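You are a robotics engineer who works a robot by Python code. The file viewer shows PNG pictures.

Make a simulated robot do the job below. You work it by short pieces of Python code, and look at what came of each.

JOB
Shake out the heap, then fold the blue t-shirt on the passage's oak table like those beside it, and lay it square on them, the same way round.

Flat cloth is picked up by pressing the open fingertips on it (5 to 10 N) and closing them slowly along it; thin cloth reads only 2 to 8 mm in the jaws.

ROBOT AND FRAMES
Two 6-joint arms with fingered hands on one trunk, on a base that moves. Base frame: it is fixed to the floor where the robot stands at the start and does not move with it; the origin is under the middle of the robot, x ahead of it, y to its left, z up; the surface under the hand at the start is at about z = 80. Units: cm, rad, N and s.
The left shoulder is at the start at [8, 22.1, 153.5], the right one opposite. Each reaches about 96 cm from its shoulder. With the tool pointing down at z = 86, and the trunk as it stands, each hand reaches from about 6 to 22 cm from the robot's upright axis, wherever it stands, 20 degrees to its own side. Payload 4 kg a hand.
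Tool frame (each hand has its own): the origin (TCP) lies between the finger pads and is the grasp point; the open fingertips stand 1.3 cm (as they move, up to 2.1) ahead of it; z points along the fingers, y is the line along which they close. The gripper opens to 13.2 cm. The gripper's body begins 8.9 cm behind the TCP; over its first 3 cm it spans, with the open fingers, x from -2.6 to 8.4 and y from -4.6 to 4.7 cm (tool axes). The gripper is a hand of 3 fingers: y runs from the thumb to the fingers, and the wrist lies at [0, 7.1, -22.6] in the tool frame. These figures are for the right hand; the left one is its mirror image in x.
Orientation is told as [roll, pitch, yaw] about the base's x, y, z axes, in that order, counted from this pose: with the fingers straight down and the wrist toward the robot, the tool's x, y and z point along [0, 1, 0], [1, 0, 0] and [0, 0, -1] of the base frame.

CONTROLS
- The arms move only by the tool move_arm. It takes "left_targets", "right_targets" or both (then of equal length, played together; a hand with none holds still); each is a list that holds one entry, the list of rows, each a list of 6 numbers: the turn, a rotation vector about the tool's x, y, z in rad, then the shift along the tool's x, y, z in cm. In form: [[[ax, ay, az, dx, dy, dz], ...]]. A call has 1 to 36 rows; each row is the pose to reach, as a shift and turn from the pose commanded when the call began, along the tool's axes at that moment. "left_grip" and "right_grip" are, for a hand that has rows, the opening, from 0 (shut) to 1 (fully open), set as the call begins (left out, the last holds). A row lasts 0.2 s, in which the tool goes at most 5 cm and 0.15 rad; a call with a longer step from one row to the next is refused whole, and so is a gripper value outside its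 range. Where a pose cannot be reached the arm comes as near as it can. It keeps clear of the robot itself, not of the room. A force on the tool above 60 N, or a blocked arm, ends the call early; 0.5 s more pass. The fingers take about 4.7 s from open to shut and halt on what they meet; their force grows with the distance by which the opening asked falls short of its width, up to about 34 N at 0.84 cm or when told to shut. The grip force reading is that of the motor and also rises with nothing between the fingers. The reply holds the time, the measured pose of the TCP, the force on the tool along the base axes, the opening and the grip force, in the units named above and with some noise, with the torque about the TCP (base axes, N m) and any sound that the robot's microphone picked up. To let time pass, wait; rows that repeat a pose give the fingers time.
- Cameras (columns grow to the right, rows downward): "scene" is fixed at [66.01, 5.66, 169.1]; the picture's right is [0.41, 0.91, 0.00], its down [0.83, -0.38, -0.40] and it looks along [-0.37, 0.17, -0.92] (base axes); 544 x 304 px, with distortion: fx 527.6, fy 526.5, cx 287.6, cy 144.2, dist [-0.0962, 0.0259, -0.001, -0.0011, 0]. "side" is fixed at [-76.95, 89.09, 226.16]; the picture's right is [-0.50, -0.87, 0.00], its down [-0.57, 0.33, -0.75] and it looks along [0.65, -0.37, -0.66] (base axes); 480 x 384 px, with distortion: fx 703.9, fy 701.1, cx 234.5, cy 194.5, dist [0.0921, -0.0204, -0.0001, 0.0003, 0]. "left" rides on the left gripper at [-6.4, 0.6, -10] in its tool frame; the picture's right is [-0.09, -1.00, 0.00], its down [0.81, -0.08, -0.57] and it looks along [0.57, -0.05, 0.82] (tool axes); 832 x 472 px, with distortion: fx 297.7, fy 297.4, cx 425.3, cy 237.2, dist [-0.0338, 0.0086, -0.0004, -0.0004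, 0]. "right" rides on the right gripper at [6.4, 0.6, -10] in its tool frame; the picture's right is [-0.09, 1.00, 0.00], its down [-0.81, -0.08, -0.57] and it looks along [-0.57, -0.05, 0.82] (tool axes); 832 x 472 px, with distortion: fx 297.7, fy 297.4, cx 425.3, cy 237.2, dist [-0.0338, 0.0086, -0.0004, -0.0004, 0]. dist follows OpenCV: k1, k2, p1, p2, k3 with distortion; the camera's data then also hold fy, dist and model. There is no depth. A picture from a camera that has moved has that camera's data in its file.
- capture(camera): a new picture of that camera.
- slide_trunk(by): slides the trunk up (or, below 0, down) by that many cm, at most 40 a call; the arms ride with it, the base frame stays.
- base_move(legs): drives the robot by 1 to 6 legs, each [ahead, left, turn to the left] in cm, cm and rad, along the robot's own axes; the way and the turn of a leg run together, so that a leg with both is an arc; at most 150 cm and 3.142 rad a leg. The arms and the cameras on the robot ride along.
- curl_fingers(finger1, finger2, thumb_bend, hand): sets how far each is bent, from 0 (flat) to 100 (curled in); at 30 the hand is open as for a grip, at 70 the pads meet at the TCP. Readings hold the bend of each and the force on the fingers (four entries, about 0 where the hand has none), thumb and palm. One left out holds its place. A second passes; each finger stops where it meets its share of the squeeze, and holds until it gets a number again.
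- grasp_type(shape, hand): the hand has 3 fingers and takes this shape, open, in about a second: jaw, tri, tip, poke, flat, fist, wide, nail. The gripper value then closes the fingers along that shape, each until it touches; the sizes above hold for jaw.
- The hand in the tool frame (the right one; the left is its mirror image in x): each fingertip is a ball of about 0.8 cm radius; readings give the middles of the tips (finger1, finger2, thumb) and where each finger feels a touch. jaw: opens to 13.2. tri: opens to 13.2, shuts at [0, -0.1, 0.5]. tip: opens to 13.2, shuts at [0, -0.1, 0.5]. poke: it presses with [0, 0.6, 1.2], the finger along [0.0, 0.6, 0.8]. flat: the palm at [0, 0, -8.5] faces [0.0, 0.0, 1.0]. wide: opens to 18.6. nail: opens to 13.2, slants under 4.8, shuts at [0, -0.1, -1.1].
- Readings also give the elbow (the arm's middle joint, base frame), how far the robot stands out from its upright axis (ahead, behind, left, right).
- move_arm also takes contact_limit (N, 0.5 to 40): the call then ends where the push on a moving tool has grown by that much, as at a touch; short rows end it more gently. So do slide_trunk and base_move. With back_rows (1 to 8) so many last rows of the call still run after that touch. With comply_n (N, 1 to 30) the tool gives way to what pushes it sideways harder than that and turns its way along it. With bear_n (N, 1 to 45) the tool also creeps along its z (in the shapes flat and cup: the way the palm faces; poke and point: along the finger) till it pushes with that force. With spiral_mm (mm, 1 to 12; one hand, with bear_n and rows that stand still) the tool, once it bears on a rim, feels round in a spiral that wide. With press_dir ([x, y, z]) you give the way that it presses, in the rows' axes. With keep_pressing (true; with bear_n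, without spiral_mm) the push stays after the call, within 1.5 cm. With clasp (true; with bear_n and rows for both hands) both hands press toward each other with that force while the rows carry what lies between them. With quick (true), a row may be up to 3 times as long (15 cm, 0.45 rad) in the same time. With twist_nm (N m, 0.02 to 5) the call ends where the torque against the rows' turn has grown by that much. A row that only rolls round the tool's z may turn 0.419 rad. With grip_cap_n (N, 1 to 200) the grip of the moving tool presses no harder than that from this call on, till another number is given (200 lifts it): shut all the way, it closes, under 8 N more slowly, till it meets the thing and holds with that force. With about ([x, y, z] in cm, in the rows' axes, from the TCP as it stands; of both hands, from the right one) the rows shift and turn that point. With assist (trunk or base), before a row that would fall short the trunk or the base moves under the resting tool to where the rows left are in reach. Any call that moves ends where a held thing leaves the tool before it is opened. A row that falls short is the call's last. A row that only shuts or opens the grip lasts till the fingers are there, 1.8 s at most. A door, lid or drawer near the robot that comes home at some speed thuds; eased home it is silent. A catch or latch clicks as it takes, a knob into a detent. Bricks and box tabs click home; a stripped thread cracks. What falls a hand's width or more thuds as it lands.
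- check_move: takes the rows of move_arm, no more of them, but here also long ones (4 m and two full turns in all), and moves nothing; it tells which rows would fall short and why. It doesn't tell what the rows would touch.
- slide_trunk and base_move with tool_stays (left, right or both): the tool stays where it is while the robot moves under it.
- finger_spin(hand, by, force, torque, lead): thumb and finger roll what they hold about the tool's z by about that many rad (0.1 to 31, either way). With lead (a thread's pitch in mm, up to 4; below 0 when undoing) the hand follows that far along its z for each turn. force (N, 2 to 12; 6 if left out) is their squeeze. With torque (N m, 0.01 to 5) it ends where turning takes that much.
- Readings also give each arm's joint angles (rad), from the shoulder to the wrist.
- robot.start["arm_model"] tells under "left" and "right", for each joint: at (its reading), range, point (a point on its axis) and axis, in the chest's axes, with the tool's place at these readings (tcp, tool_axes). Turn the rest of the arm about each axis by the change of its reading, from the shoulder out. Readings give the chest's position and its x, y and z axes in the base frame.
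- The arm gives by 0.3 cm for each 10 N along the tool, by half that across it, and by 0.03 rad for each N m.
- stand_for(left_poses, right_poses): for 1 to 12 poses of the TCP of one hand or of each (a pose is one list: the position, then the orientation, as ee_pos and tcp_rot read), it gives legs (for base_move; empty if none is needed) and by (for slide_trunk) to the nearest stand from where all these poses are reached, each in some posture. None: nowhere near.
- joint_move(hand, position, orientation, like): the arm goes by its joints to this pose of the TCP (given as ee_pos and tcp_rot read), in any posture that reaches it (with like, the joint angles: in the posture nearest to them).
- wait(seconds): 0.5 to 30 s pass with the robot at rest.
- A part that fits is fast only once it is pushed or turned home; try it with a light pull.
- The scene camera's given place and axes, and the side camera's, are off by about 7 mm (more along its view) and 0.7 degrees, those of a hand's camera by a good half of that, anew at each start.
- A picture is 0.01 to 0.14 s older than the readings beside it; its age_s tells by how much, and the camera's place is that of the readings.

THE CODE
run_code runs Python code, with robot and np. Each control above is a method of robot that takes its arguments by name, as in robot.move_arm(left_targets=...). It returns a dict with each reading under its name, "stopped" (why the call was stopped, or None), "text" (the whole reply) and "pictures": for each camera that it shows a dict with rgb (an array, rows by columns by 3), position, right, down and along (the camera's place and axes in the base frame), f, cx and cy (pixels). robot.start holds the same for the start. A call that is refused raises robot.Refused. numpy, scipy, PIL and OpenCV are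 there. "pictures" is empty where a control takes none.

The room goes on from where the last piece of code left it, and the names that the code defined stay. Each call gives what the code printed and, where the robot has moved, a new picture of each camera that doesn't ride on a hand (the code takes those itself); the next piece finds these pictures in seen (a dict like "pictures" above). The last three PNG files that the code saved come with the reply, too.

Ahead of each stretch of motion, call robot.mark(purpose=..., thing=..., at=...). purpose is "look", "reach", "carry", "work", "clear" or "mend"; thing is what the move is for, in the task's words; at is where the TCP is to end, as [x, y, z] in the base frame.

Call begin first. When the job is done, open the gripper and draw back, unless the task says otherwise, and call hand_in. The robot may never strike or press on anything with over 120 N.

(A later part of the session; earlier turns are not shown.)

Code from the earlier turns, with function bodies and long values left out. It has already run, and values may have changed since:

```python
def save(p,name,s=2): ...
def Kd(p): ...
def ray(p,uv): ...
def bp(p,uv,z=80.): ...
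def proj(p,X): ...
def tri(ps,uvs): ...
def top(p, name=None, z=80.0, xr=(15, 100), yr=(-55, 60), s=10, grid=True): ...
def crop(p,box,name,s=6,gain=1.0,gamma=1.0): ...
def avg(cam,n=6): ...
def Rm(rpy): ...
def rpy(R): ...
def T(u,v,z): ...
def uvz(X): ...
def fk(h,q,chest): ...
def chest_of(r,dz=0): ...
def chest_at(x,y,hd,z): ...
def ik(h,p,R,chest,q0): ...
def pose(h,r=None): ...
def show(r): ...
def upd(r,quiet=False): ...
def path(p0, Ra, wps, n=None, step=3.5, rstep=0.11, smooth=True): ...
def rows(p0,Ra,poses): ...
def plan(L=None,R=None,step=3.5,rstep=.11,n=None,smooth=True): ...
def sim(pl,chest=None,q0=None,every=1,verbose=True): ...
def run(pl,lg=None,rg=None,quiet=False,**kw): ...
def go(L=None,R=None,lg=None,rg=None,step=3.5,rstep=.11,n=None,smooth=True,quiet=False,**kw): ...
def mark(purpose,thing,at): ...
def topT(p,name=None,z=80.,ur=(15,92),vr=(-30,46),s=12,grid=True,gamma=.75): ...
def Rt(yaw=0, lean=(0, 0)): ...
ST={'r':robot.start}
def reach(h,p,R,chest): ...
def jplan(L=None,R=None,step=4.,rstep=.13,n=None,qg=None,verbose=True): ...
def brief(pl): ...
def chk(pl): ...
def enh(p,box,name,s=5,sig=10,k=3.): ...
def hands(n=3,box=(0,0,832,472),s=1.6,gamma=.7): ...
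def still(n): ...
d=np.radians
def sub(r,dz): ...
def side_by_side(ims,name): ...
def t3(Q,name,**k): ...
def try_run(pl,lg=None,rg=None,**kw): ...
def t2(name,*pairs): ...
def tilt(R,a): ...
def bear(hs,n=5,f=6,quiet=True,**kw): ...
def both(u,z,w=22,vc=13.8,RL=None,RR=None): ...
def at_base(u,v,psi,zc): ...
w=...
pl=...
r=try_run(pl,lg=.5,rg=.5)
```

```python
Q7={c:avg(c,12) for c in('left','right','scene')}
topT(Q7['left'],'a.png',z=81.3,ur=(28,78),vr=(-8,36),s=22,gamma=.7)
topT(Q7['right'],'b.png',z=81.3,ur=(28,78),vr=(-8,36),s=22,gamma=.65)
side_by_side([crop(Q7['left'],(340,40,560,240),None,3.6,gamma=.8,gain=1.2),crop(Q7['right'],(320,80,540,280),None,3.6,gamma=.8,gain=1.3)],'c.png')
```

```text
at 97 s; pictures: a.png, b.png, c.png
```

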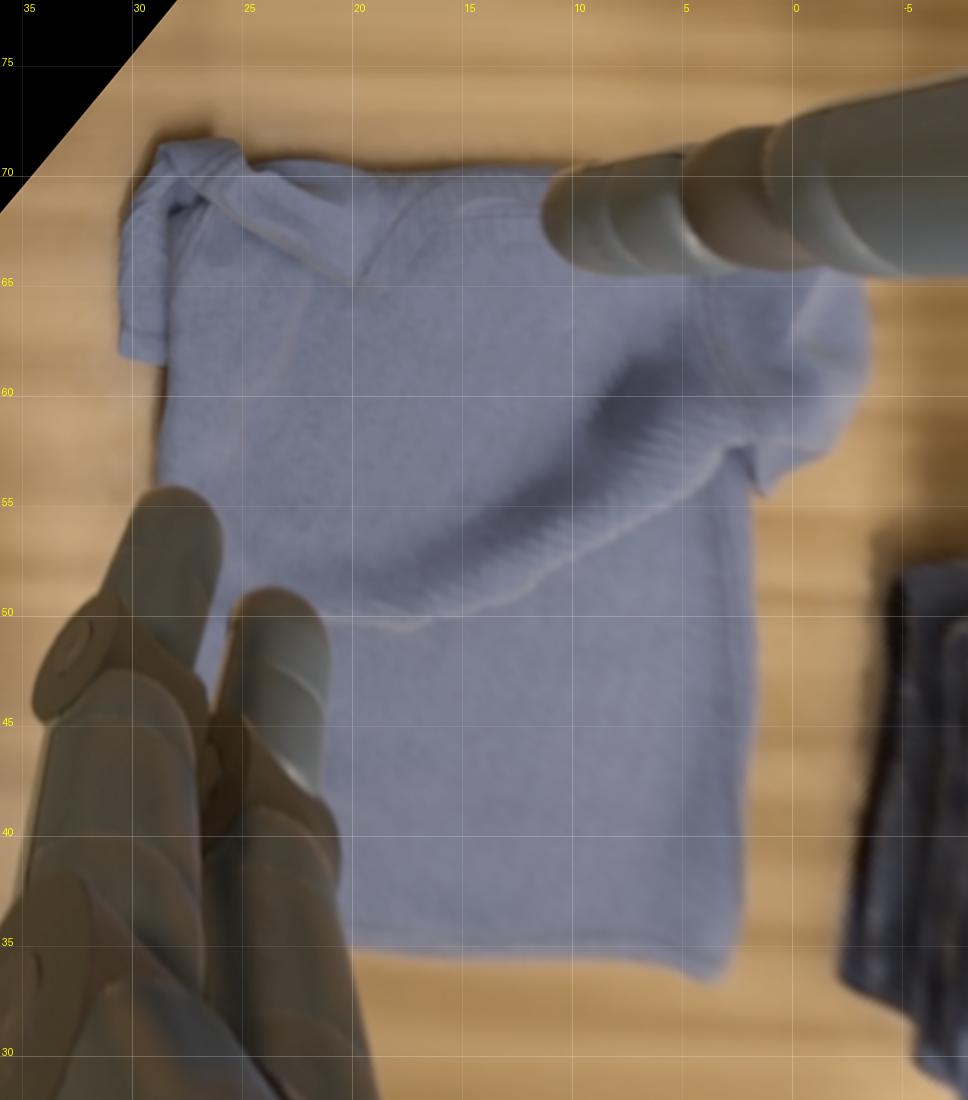

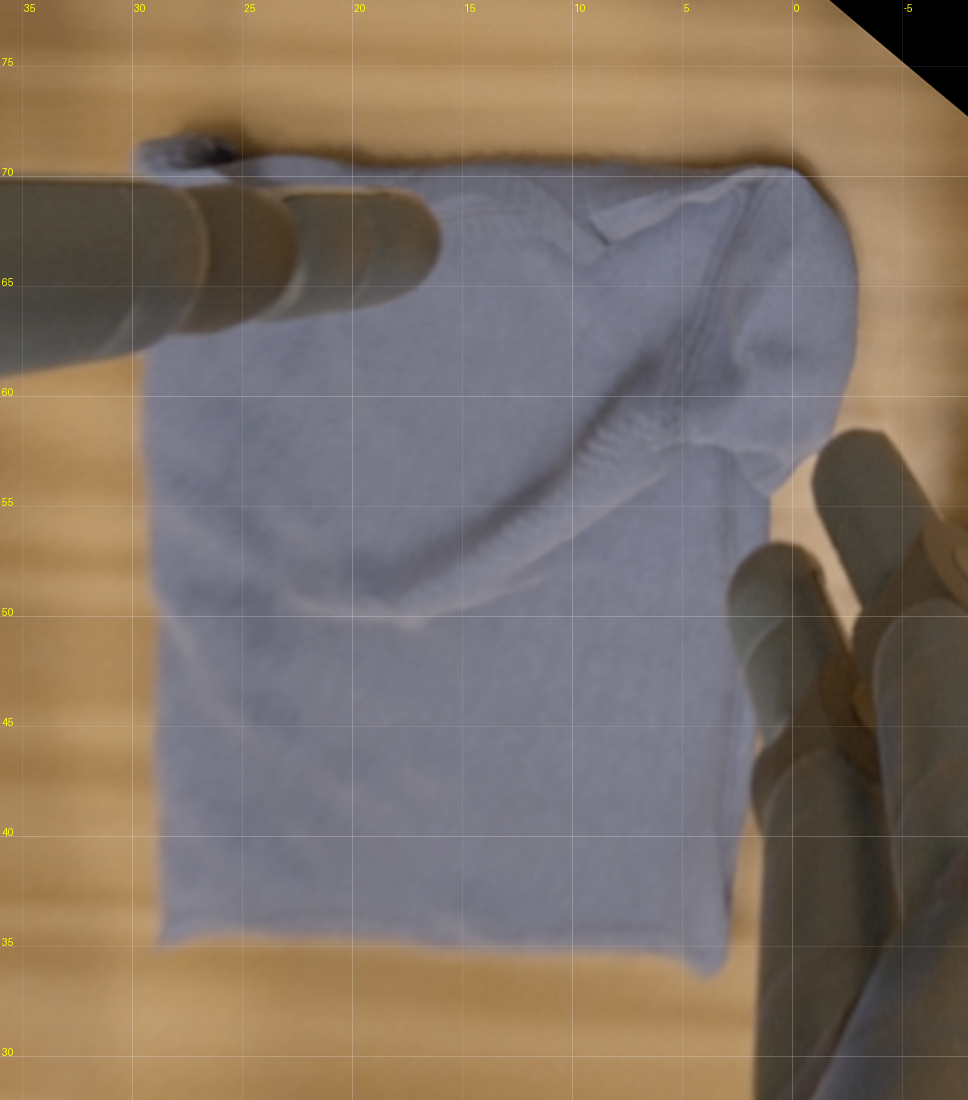

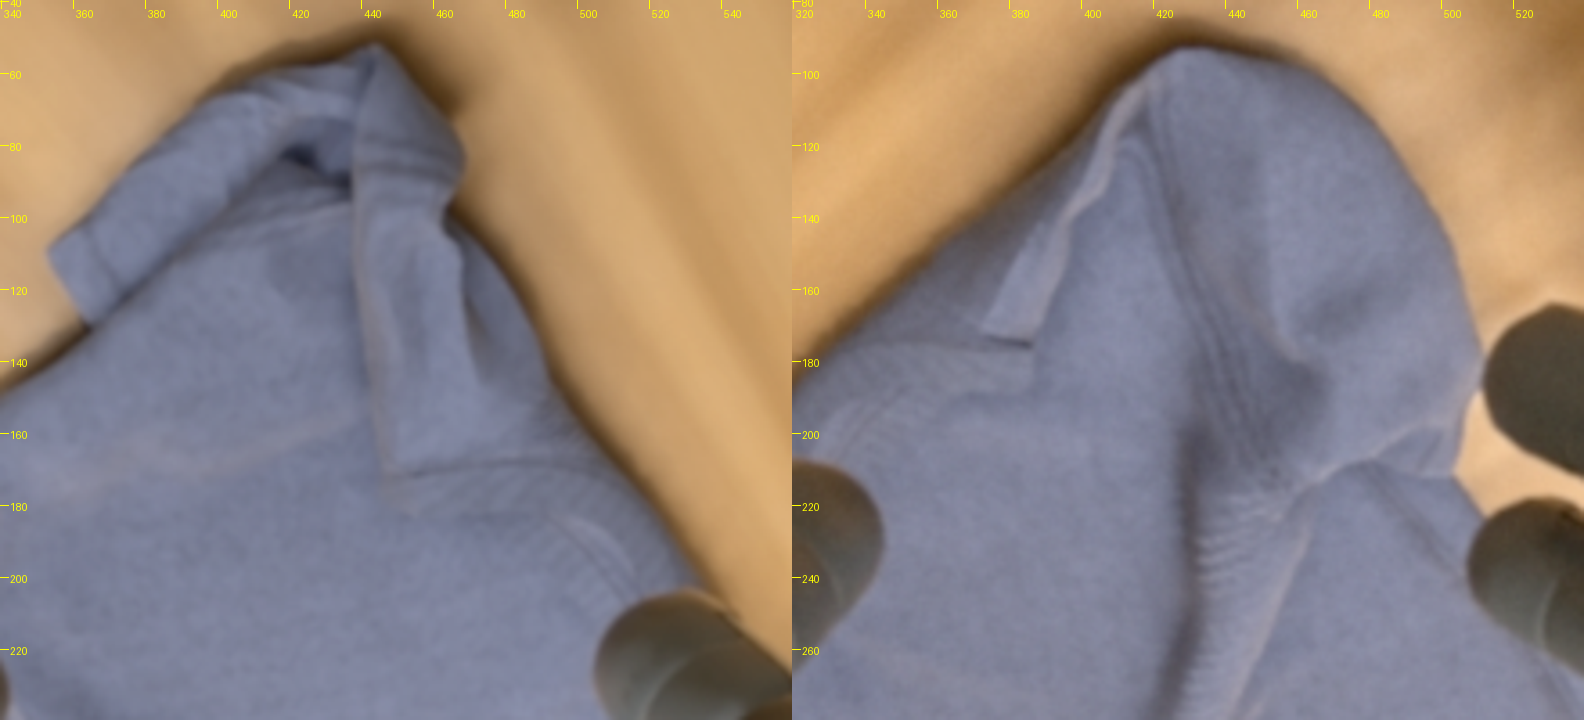

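```python
crop(Q7['scene'],(400,170,510,300),'a.png',8,gamma=.7,gain=1.2)
t3(Q7,'neckL',left=(447,181),scene=(433,248))
t3(Q7,'sleeve corner',left=(353,109),scene=(463,197))
t3(Q7,'shoulder tip',left=(444,52),right=(244,249))
t3(Q7,'hem R',left=(364,353),right=(567,321),scene=(244,176))
t3(Q7,'hem L',right=(428,378),scene=(355,100))
t3(Q7,'R sleeve low corner',left=(474,302),right=(503,211))
t3(Q7,'ridge',left=(363,259),right=(425,304))
t3(Q7,'back neck',left=(500,184),right=(328,199))
for h,yw in(('right',-90),('left',90)):
  for zc in(147.4,141,137):
    for lean in(.2,.4):
      print(h,zc,lean,[ (lambda q,e:(round(e,1),round(q[3],2),round(q[5],2)))(*ik(h,T(u,14.3,82.2),Rt(d(yw),(lean,0)),at_base(.9,7,0,zc),ST['r'][h+'_joint angles'])) for u in(61,77)])
```

```text
neckL [65.3 19.2 82.2] [0.83, 0.83]
sleeve corner [62.6 30.3 81.3] [0.69, 0.69]
shoulder tip [71.4 28.8 81.9] [0.0, 0.0]
hem R [35.1  3.1 81.7] [0.39, 0.26, 0.59]
hem L [37.  27.5 82.5] [0.2, 0.2]
R sleeve low corner [55.4  1.1 80.9] [0.17, 0.17]
ridge [49.5 17.4 81.3] [0.13, 0.13]
back neck [68.8 15.3 81.6] [0.26, 0.26]
right 147.4 0.2 [(0.0, np.float64(0.85), np.float64(-0.96)), (6.9, np.float64(0.21), np.float64(-0.68))]
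right 147.4 0.4 [(0.0, np.float64(1.02), np.float64(-0.81)), (5.2, np.float64(0.21), np.float64(-0.57))]
right 141 0.2 [(0.0, np.float64(1.13), np.float64(-1.14)), (4.1, np.float64(0.21), np.float64(-0.78))]
right 141 0.4 [(0.0, np.float64(1.27), np.float64(-0.99)), (2.0, np.float64(0.21), np.float64(-0.67))]
right 137 0.2 [(0.0, np.float64(1.26), np.float64(-1.24)), (2.6, np.float64(0.21), np.float64(-0.86))]
right 137 0.4 [(0.0, np.float64(1.39), np.float64(-1.09)), (0.3, np.float64(0.21), np.float64(-0.74))]
left 147.4 0.2 [(0.0, np.float64(1.1), np.float64(-1.2)), (4.5, np.float64(0.21), np.float64(-0.85))]
left 147.4 0.4 [(0.0, np.float64(1.23), np.float64(-1.05)), (2.5, np.float64(0.21), np.float64(-0.76))]
left 141 0.2 [(0.0, np.float64(1.33), np.float64(-1.36)), (1.7, np.float64(0.21), np.float64(-0.98))]
left 141 0.4 [(0.0, np.float64(1.46), np.float64(-1.2)), (0.0, np.float64(0.49), np.float64(-0.96))]
left 137 0.2 [(0.0, np.float64(1.45), np.float64(-1.45)), (0.3, np.float64(0.21), np.float64(-1.07))]
left 137 0.4 [(0.0, np.float64(1.57), np.float64(-1.29)), (0.0, np.float64(0.77), np.float64(-1.1))]
at 97 s; pictures: a.png
```

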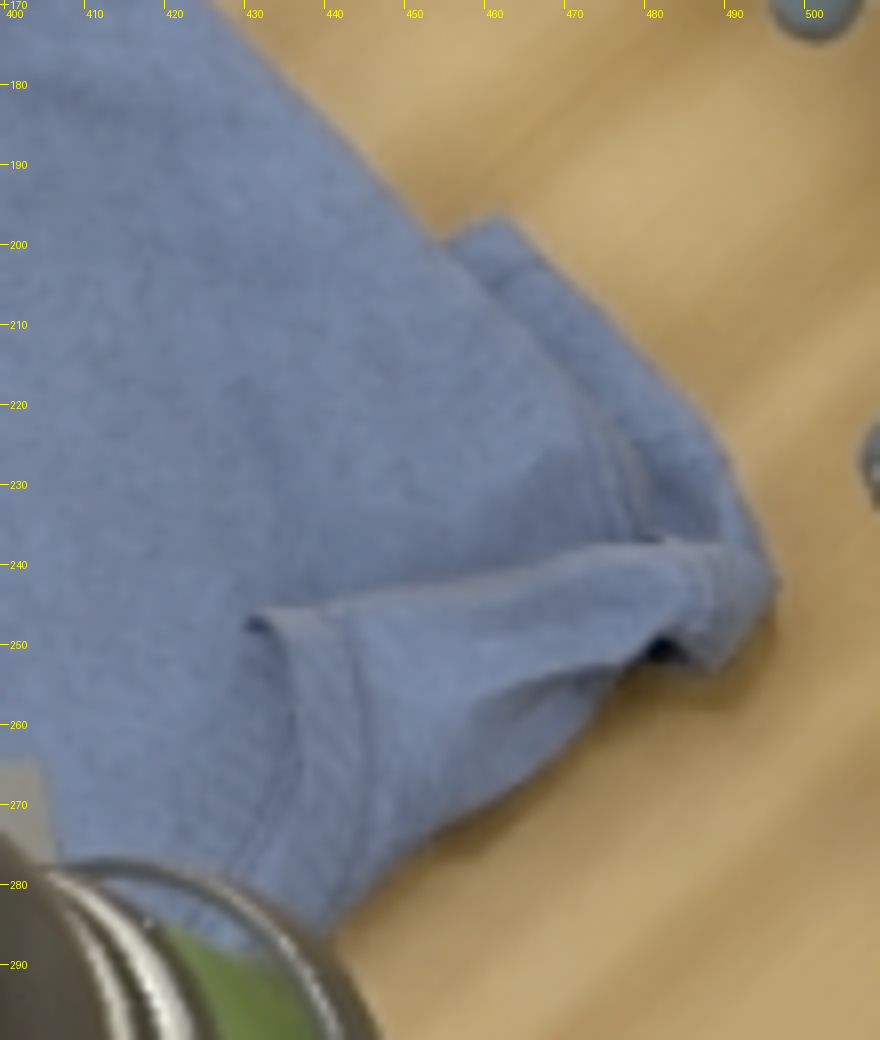

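```python
def tips(h,p=None,R=None,r=None):
    r=r or ST['r']
    if p is None: p,R=pose(h,r)
    return np.array([uvz(p+R@np.array(t)) for t in r[h+'_fingertips']])
Rsw=tilt(Rt(d(90),(.35,0)),-.05)
print([uvz(T(62,14.2,82.1)+Rsw@np.array(t)) for t in([-1.2,5,.5],[1.2,5,.5],[0,-5,.4])])
mark('reach','blue t-shirt',T(62,14.2,82.1))
r=upd(robot.slide_trunk(by=-10),True)
Rh=Rt(d(-115))
pl=plan(L=[(T(63,17,86.5),Rt(d(98),(.3,0))),(T(62.5,14.2,82.4),Rsw)],R=[(T(49,6,88),Rh),(T(45,9,82.3),Rh)],step=2.6); sim(pl)
r=try_run(pl,lg=.64,rg=.45)
if r:
    r=bear(['right'],4,4,keep_pressing=True); print(r['right_ee_pos'],r['right_force'],tips('left'))
    Q=hands(3)
```

```text
[array([63.2, 19.2, 82.3]), array([61. , 19.2, 81.5]), array([62.2,  9.2, 81.5])]
left maxerr 0.00 last 0.00 jump 0.08 q [-0.19  0.24  0.    1.5   0.59 -1.32  1.61] elbow zmin 101.9 v 26.6 29.4 wrist u max 60.9 v 20.1 30.2 zmin 103.9
right maxerr 0.00 last 0.00 jump 0.09 q [-0.49 -0.    0.    1.82  0.42 -1.26  2.49] elbow zmin 100.0 v -13.5 -11.2 wrist u max 60.4 v -4.2 2.6 zmin 104.9
left pos [56.61, 30.19, 82.33] uvz [62.6 14.2 82.3] rot [-0.353, -0.045, 1.855] F [-1.2, 1.5, 1.9] gap 8.4 gF 0.1 q [-0.19  0.23  0.    1.52  0.59 -1.32  1.62]
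right pos [41.02, 20.66, 82.39] uvz [45.   9.1 82.4] rot [0.0, -0.007, -1.744] F [0.2, -0.3, 0.0] gap 5.88 gF 0.1 q [-0.5  -0.    0.    1.84  0.4  -1.27  2.5 ]
t 102.3 stopped None chest [-0.76, 6.98, 137.46] [-1.28, 7.02, 0.268]
  > left joints allow a turn about the tool's z of: [1.396, -1.047]
  > right joints allow a turn about the tool's z of: [0.349, -1.222]
[40.97, 20.64, 81.77] [-0.1, -0.2, -0.1] [[63.7 19.2 82.5]
 [61.4 19.2 81.7]
 [62.8  9.1 81.8]]
at 104 s; pictures: scene, side, a.png, b.png
```

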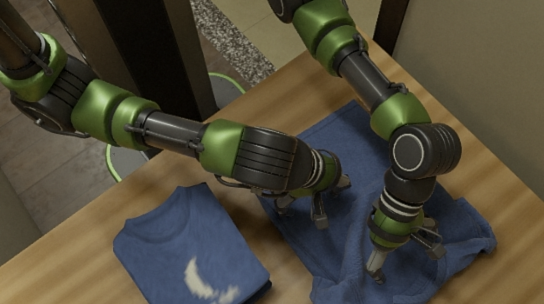

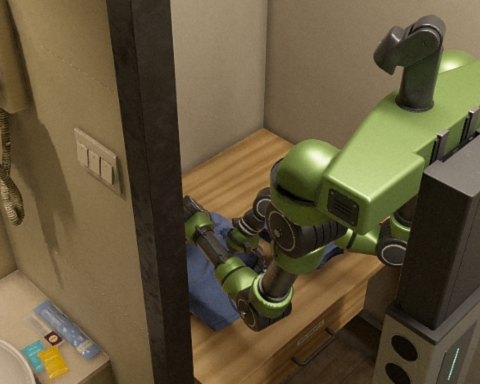

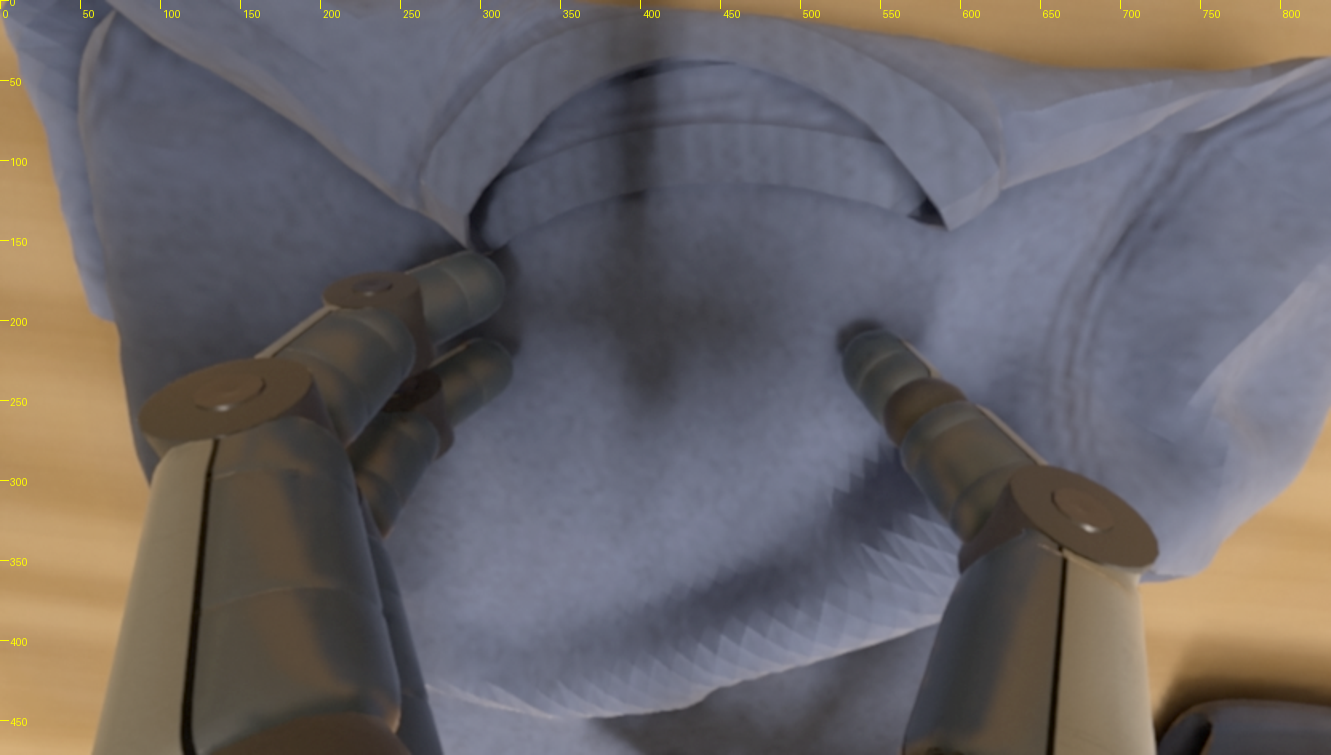

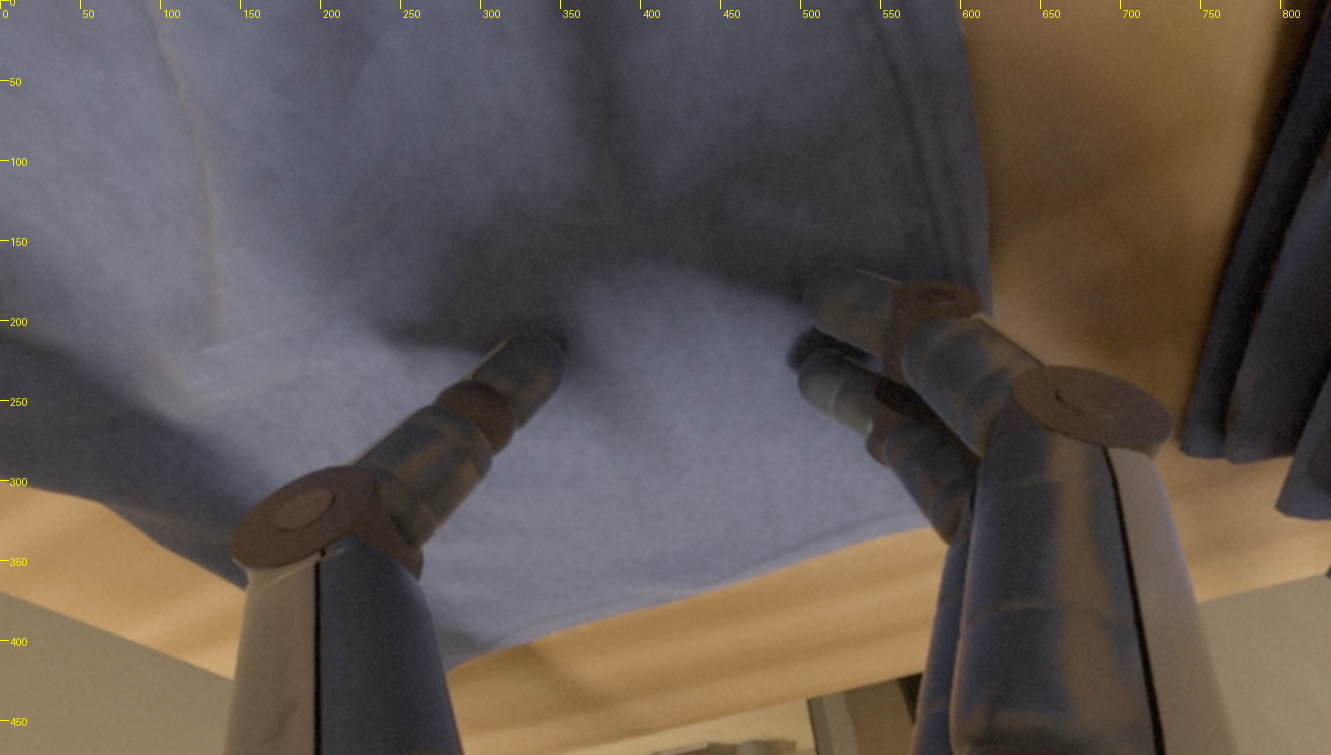

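```python
mark('work','blue t-shirt',T(76.5,14.2,82.2))
n=14
Lp=[(T(u,14.2,z),Rsw) for u,z in zip(np.linspace(63,76.8,n),[82.25,82.15]+[82.1]*(n-2))]
Rp=[(T(45,9.1,81.5),Rh)]*n
r=try_run({'left':Lp,'right':Rp})
if r: Q=hands(3); topT(avg('scene',3),'c.png',z=80.5)
```

```text
left pos [70.4, 33.92, 82.04] uvz [76.9 14.1 82. ] rot [-0.351, -0.045, 1.857] F [-1.4, 1.2, 2.1] gap 8.4 gF 0.1 q [-0.15  0.7   0.    0.77  0.67 -1.11  1.4 ]
right pos [41.0, 20.7, 81.61] uvz [45.   9.1 81.6] rot [0.002, 0.0, -1.744] F [-0.3, 0.2, 4.1] gap 5.94 gF 0.1 q [-0.5  -0.01  0.    1.82  0.41 -1.24  2.49]
t 106.9 stopped None chest [-0.71, 7.0, 137.45] [-1.28, 7.02, 0.268]
  > left joints allow a turn about the tool's z of: [0.524, -1.222]
  > right joints allow a turn about the tool's z of: [0.349, -1.222]
at 107 s; pictures: scene, side, a.png, b.png, c.png
```

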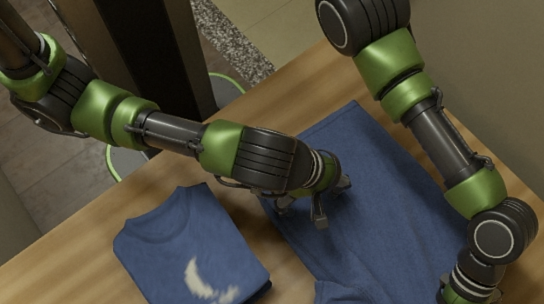

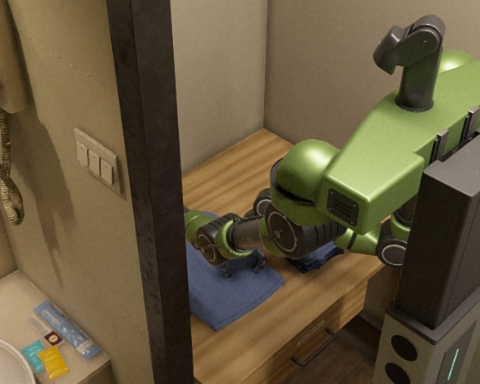

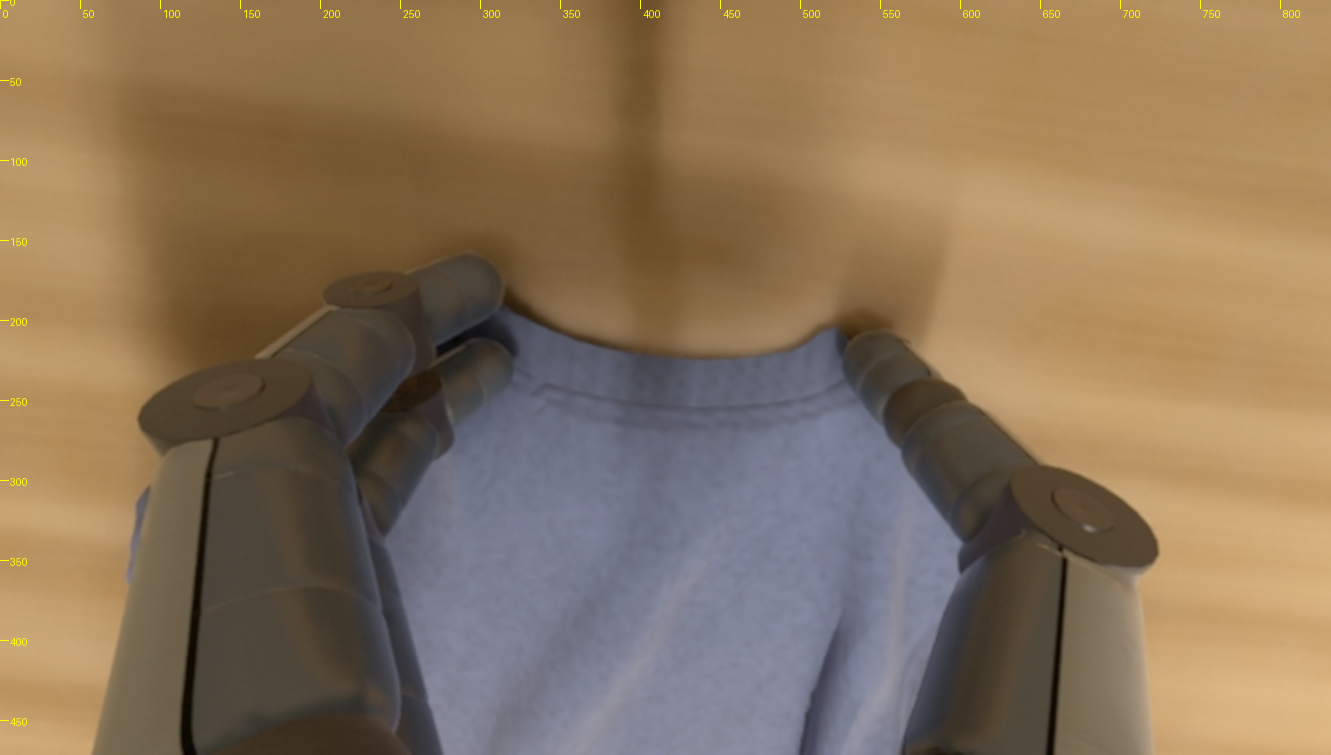

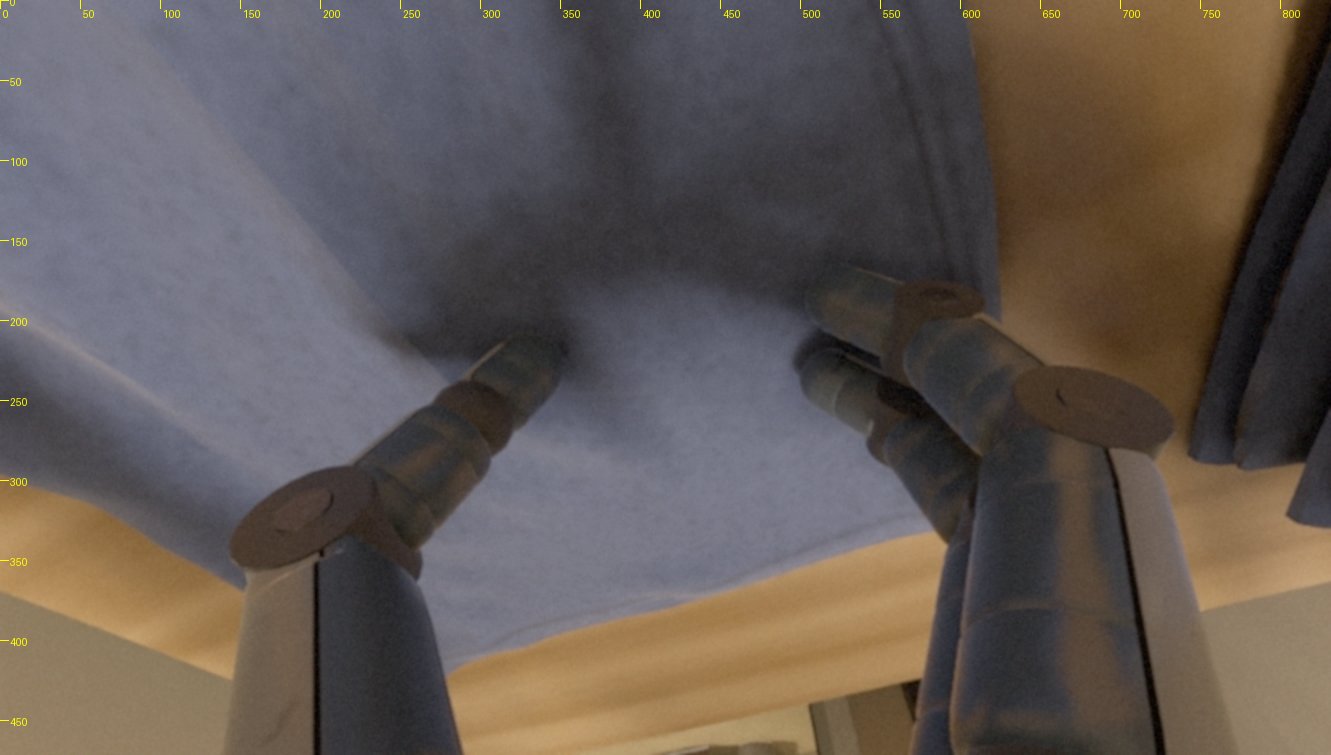

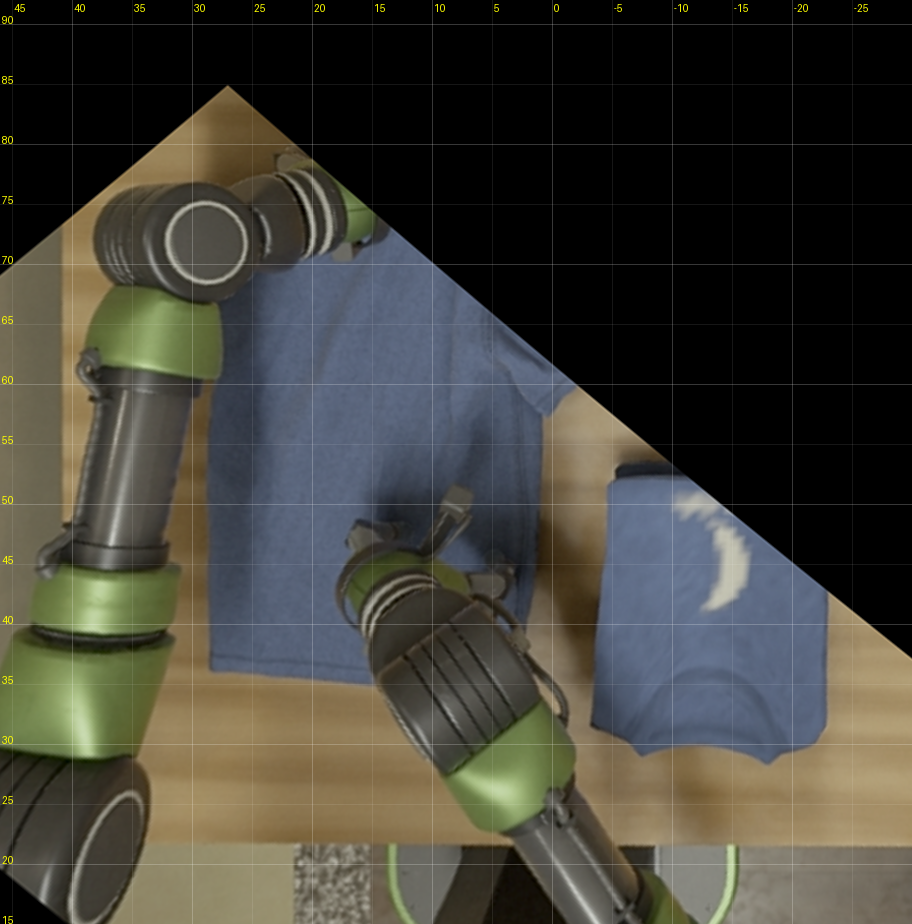

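```python
mark('reach','sleeves of the blue t-shirt',T(67,27,94))
pl=plan(L=[(T(77,14.5,86),Rsw),(T(73,21,92),Rt(d(110),(.2,0))),(T(68,27,94),Rt(d(130),(.05,0)))],R=[(T(45.5,8.8,86),Rh),(T(54,4,92),Rh),(T(65,0,94),Rt(d(-125),(.05,0)))],step=3); sim(pl)
r=try_run(pl,lg=.4,rg=.4)
if r:
    Q8={c:avg(c,10) for c in('left','right','scene')}
    side_by_side([crop(Q8['left'],(250,0,600,330),None,2.3,gamma=.75,gain=1.1),crop(Q8['right'],(270,0,620,330),None,2.3,gamma=.75,gain=1.2)],'a.png')
    topT(Q8['left'],'b.png',z=81,ur=(45,82),vr=(-10,36),s=24,gamma=.7)
    topT(Q8['right'],'c.png',z=81,ur=(45,82),vr=(-10,36),s=24,gamma=.65)
```

```text
left maxerr 0.00 last 0.00 jump 0.10 q [ 0.07  0.49  0.    1.49  0.55 -1.48  2.28] elbow zmin 106.2 v 25.1 30.3 wrist u max 69.2 v 20.2 32.4 zmin 105.9
right maxerr 0.00 last 0.00 jump 0.08 q [-0.18  0.44  0.    1.57  0.46 -1.44  2.42] elbow zmin 100.0 v -13.2 -11.6 wrist u max 59.8 v -5.8 2.6 zmin 106.9
left pos [58.5, 44.01, 94.11] uvz [68.  27.  94.1] rot [-0.042, 0.033, 2.529] F [-0.8, 0.8, 1.5] gap 5.21 gF 0.1 q [ 0.06  0.48  0.    1.52  0.55 -1.5   2.29]
right pos [62.75, 17.14, 93.7] uvz [65.  -0.  93.7] rot [0.033, 0.03, -1.909] F [-0.9, 0.0, -0.1] gap 5.24 gF 0.0 q [-0.18  0.43  0.    1.58  0.48 -1.45  2.42]
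t 109.6 stopped None chest [-0.63, 7.05, 137.45] [-1.28, 7.02, 0.268]
  > left joints allow a turn about the tool's z of: [0.873, -0.698]
  > right joints allow a turn about the tool's z of: [0.524, -1.047]
at 110 s; pictures: scene, side, a.png, b.png, c.png
```

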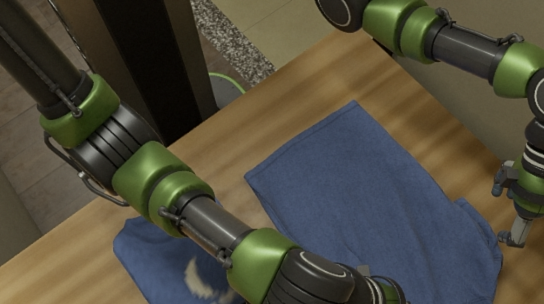

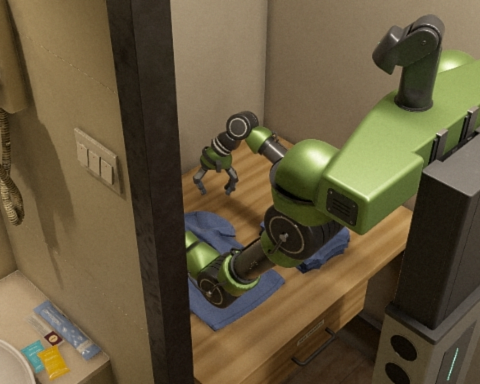

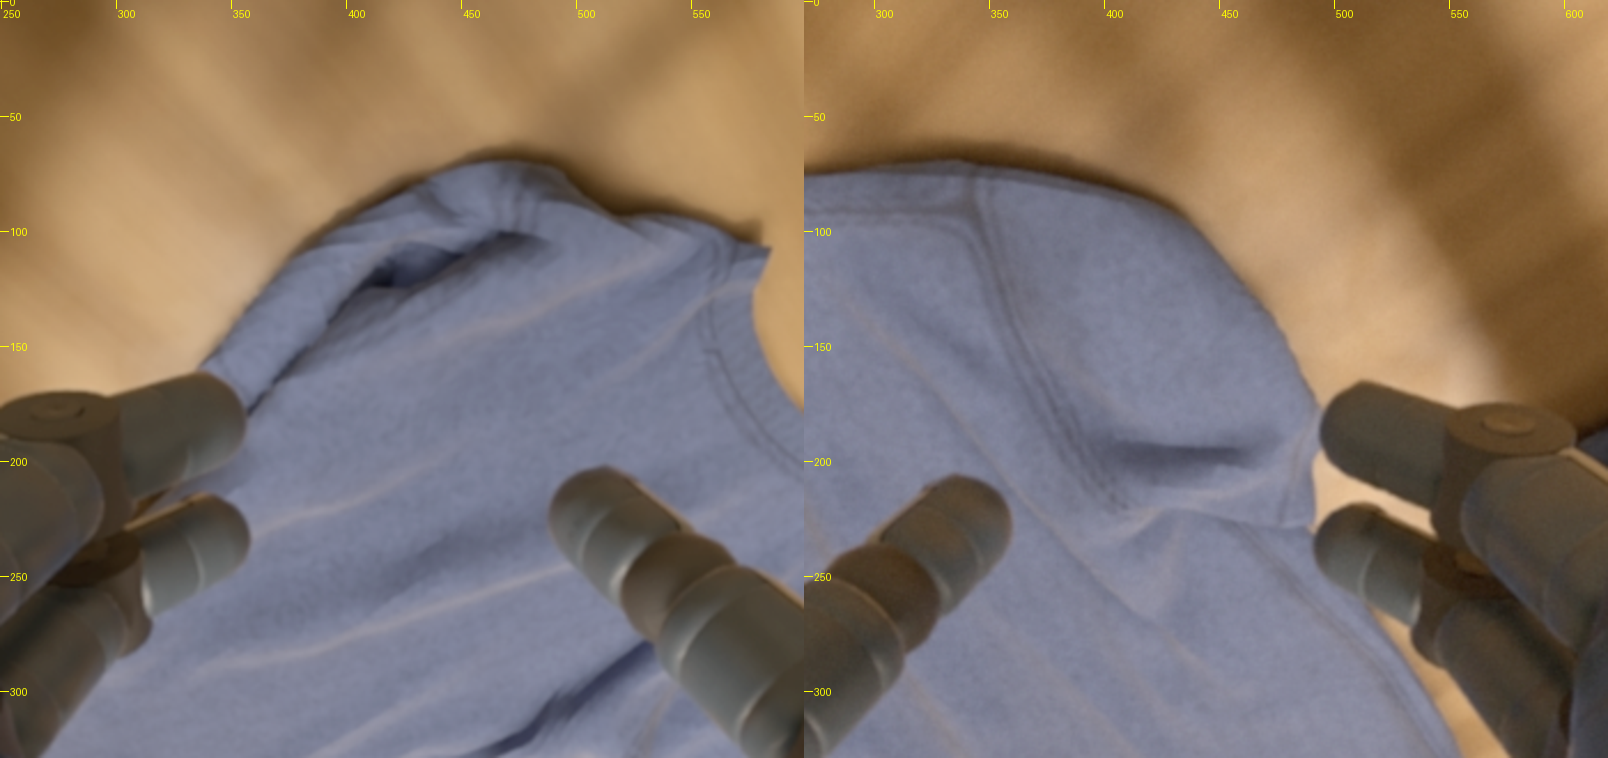

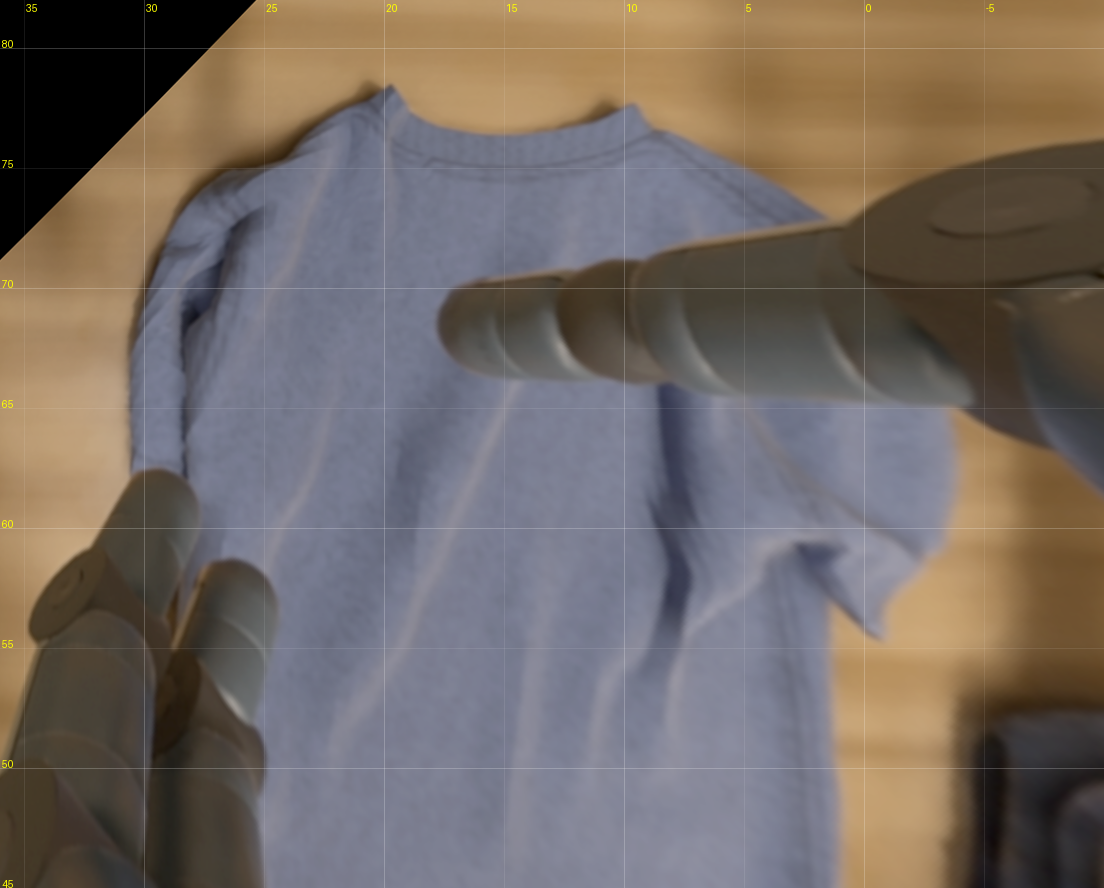

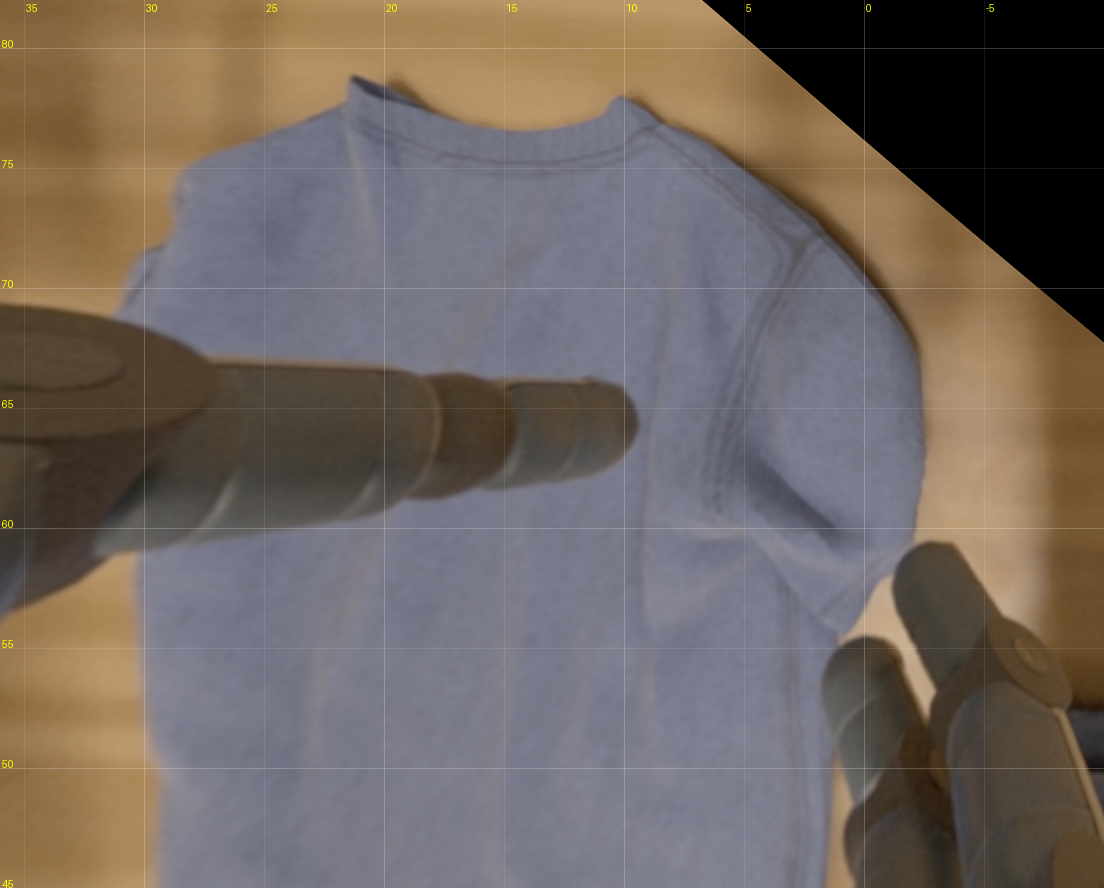

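```python
RLg=Rt(d(163)); RRg=Rt(d(-135))
mark('reach','sleeves of the blue t-shirt',T(62.7,30.1,83.6))
pl=plan(L=[(T(62.7,30.1,83.6),RLg)],R=[(T(59.6,-1.6,85.2),RRg)],step=2.5); sim(pl)
r=try_run(pl,lg=.28,rg=.33)
if r:
    Q9={c:avg(c,6) for c in('left','right')}
    side_by_side([crop(Q9['left'],(270,40,600,330),None,2.4,gamma=.75,gain=1.2),crop(Q9['right'],(270,40,600,330),None,2.4,gamma=.75,gain=1.4)],'a.png')
    side_by_side([topT(Q9['left'],None,z=80.8,ur=(54,72),vr=(22,36),s=44,gamma=.6),topT(Q9['right'],None,z=81.5,ur=(52,70),vr=(-8,8),s=44,gamma=.55)],'b.png')
    print(tips('left'),tips('right'))
```

```text
left maxerr 0.00 last 0.00 jump 0.09 q [ 0.07  0.26  0.    1.54  0.25 -1.14  2.75] elbow zmin 102.2 v 29.8 30.2 wrist u max 61.1 v 32.2 32.4 zmin 106.2
right maxerr 0.00 last 0.00 jump 0.03 q [-0.19  0.25  0.    1.6   0.39 -1.27  2.54] elbow zmin 102.0 v -12.9 -12.0 wrist u max 59.1 v -6.6 -6.1 zmin 107.8
left pos [52.48, 45.52, 83.63] uvz [62.6 30.1 83.6] rot [0.0, -0.002, 3.117] F [-0.2, 2.0, 0.9] gap 3.61 gF 0.1 q [ 0.06  0.24  0.    1.56  0.25 -1.15  2.76]
right pos [57.94, 14.18, 85.24] uvz [59.6 -1.6 85.2] rot [-0.002, 0.004, -2.093] F [0.0, -0.1, -0.5] gap 4.34 gF 0.0 q [-0.18  0.23  0.    1.62  0.39 -1.27  2.54]
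t 111.4 stopped None chest [-0.7, 7.01, 137.46] [-1.28, 7.02, 0.268]
  > left joints allow a turn about the tool's z of: [1.745, -0.175]
  > right joints allow a turn about the tool's z of: [0.349, -1.396]
[[60.5 32.  83.1]
 [59.7 29.6 83.1]
 [65.2 29.4 83.3]] [[58.3 -4.6 84.8]
 [56.6 -2.9 84.7]
 [61.8  0.5 84.8]]
at 111 s; pictures: scene, side, a.png, b.png
```

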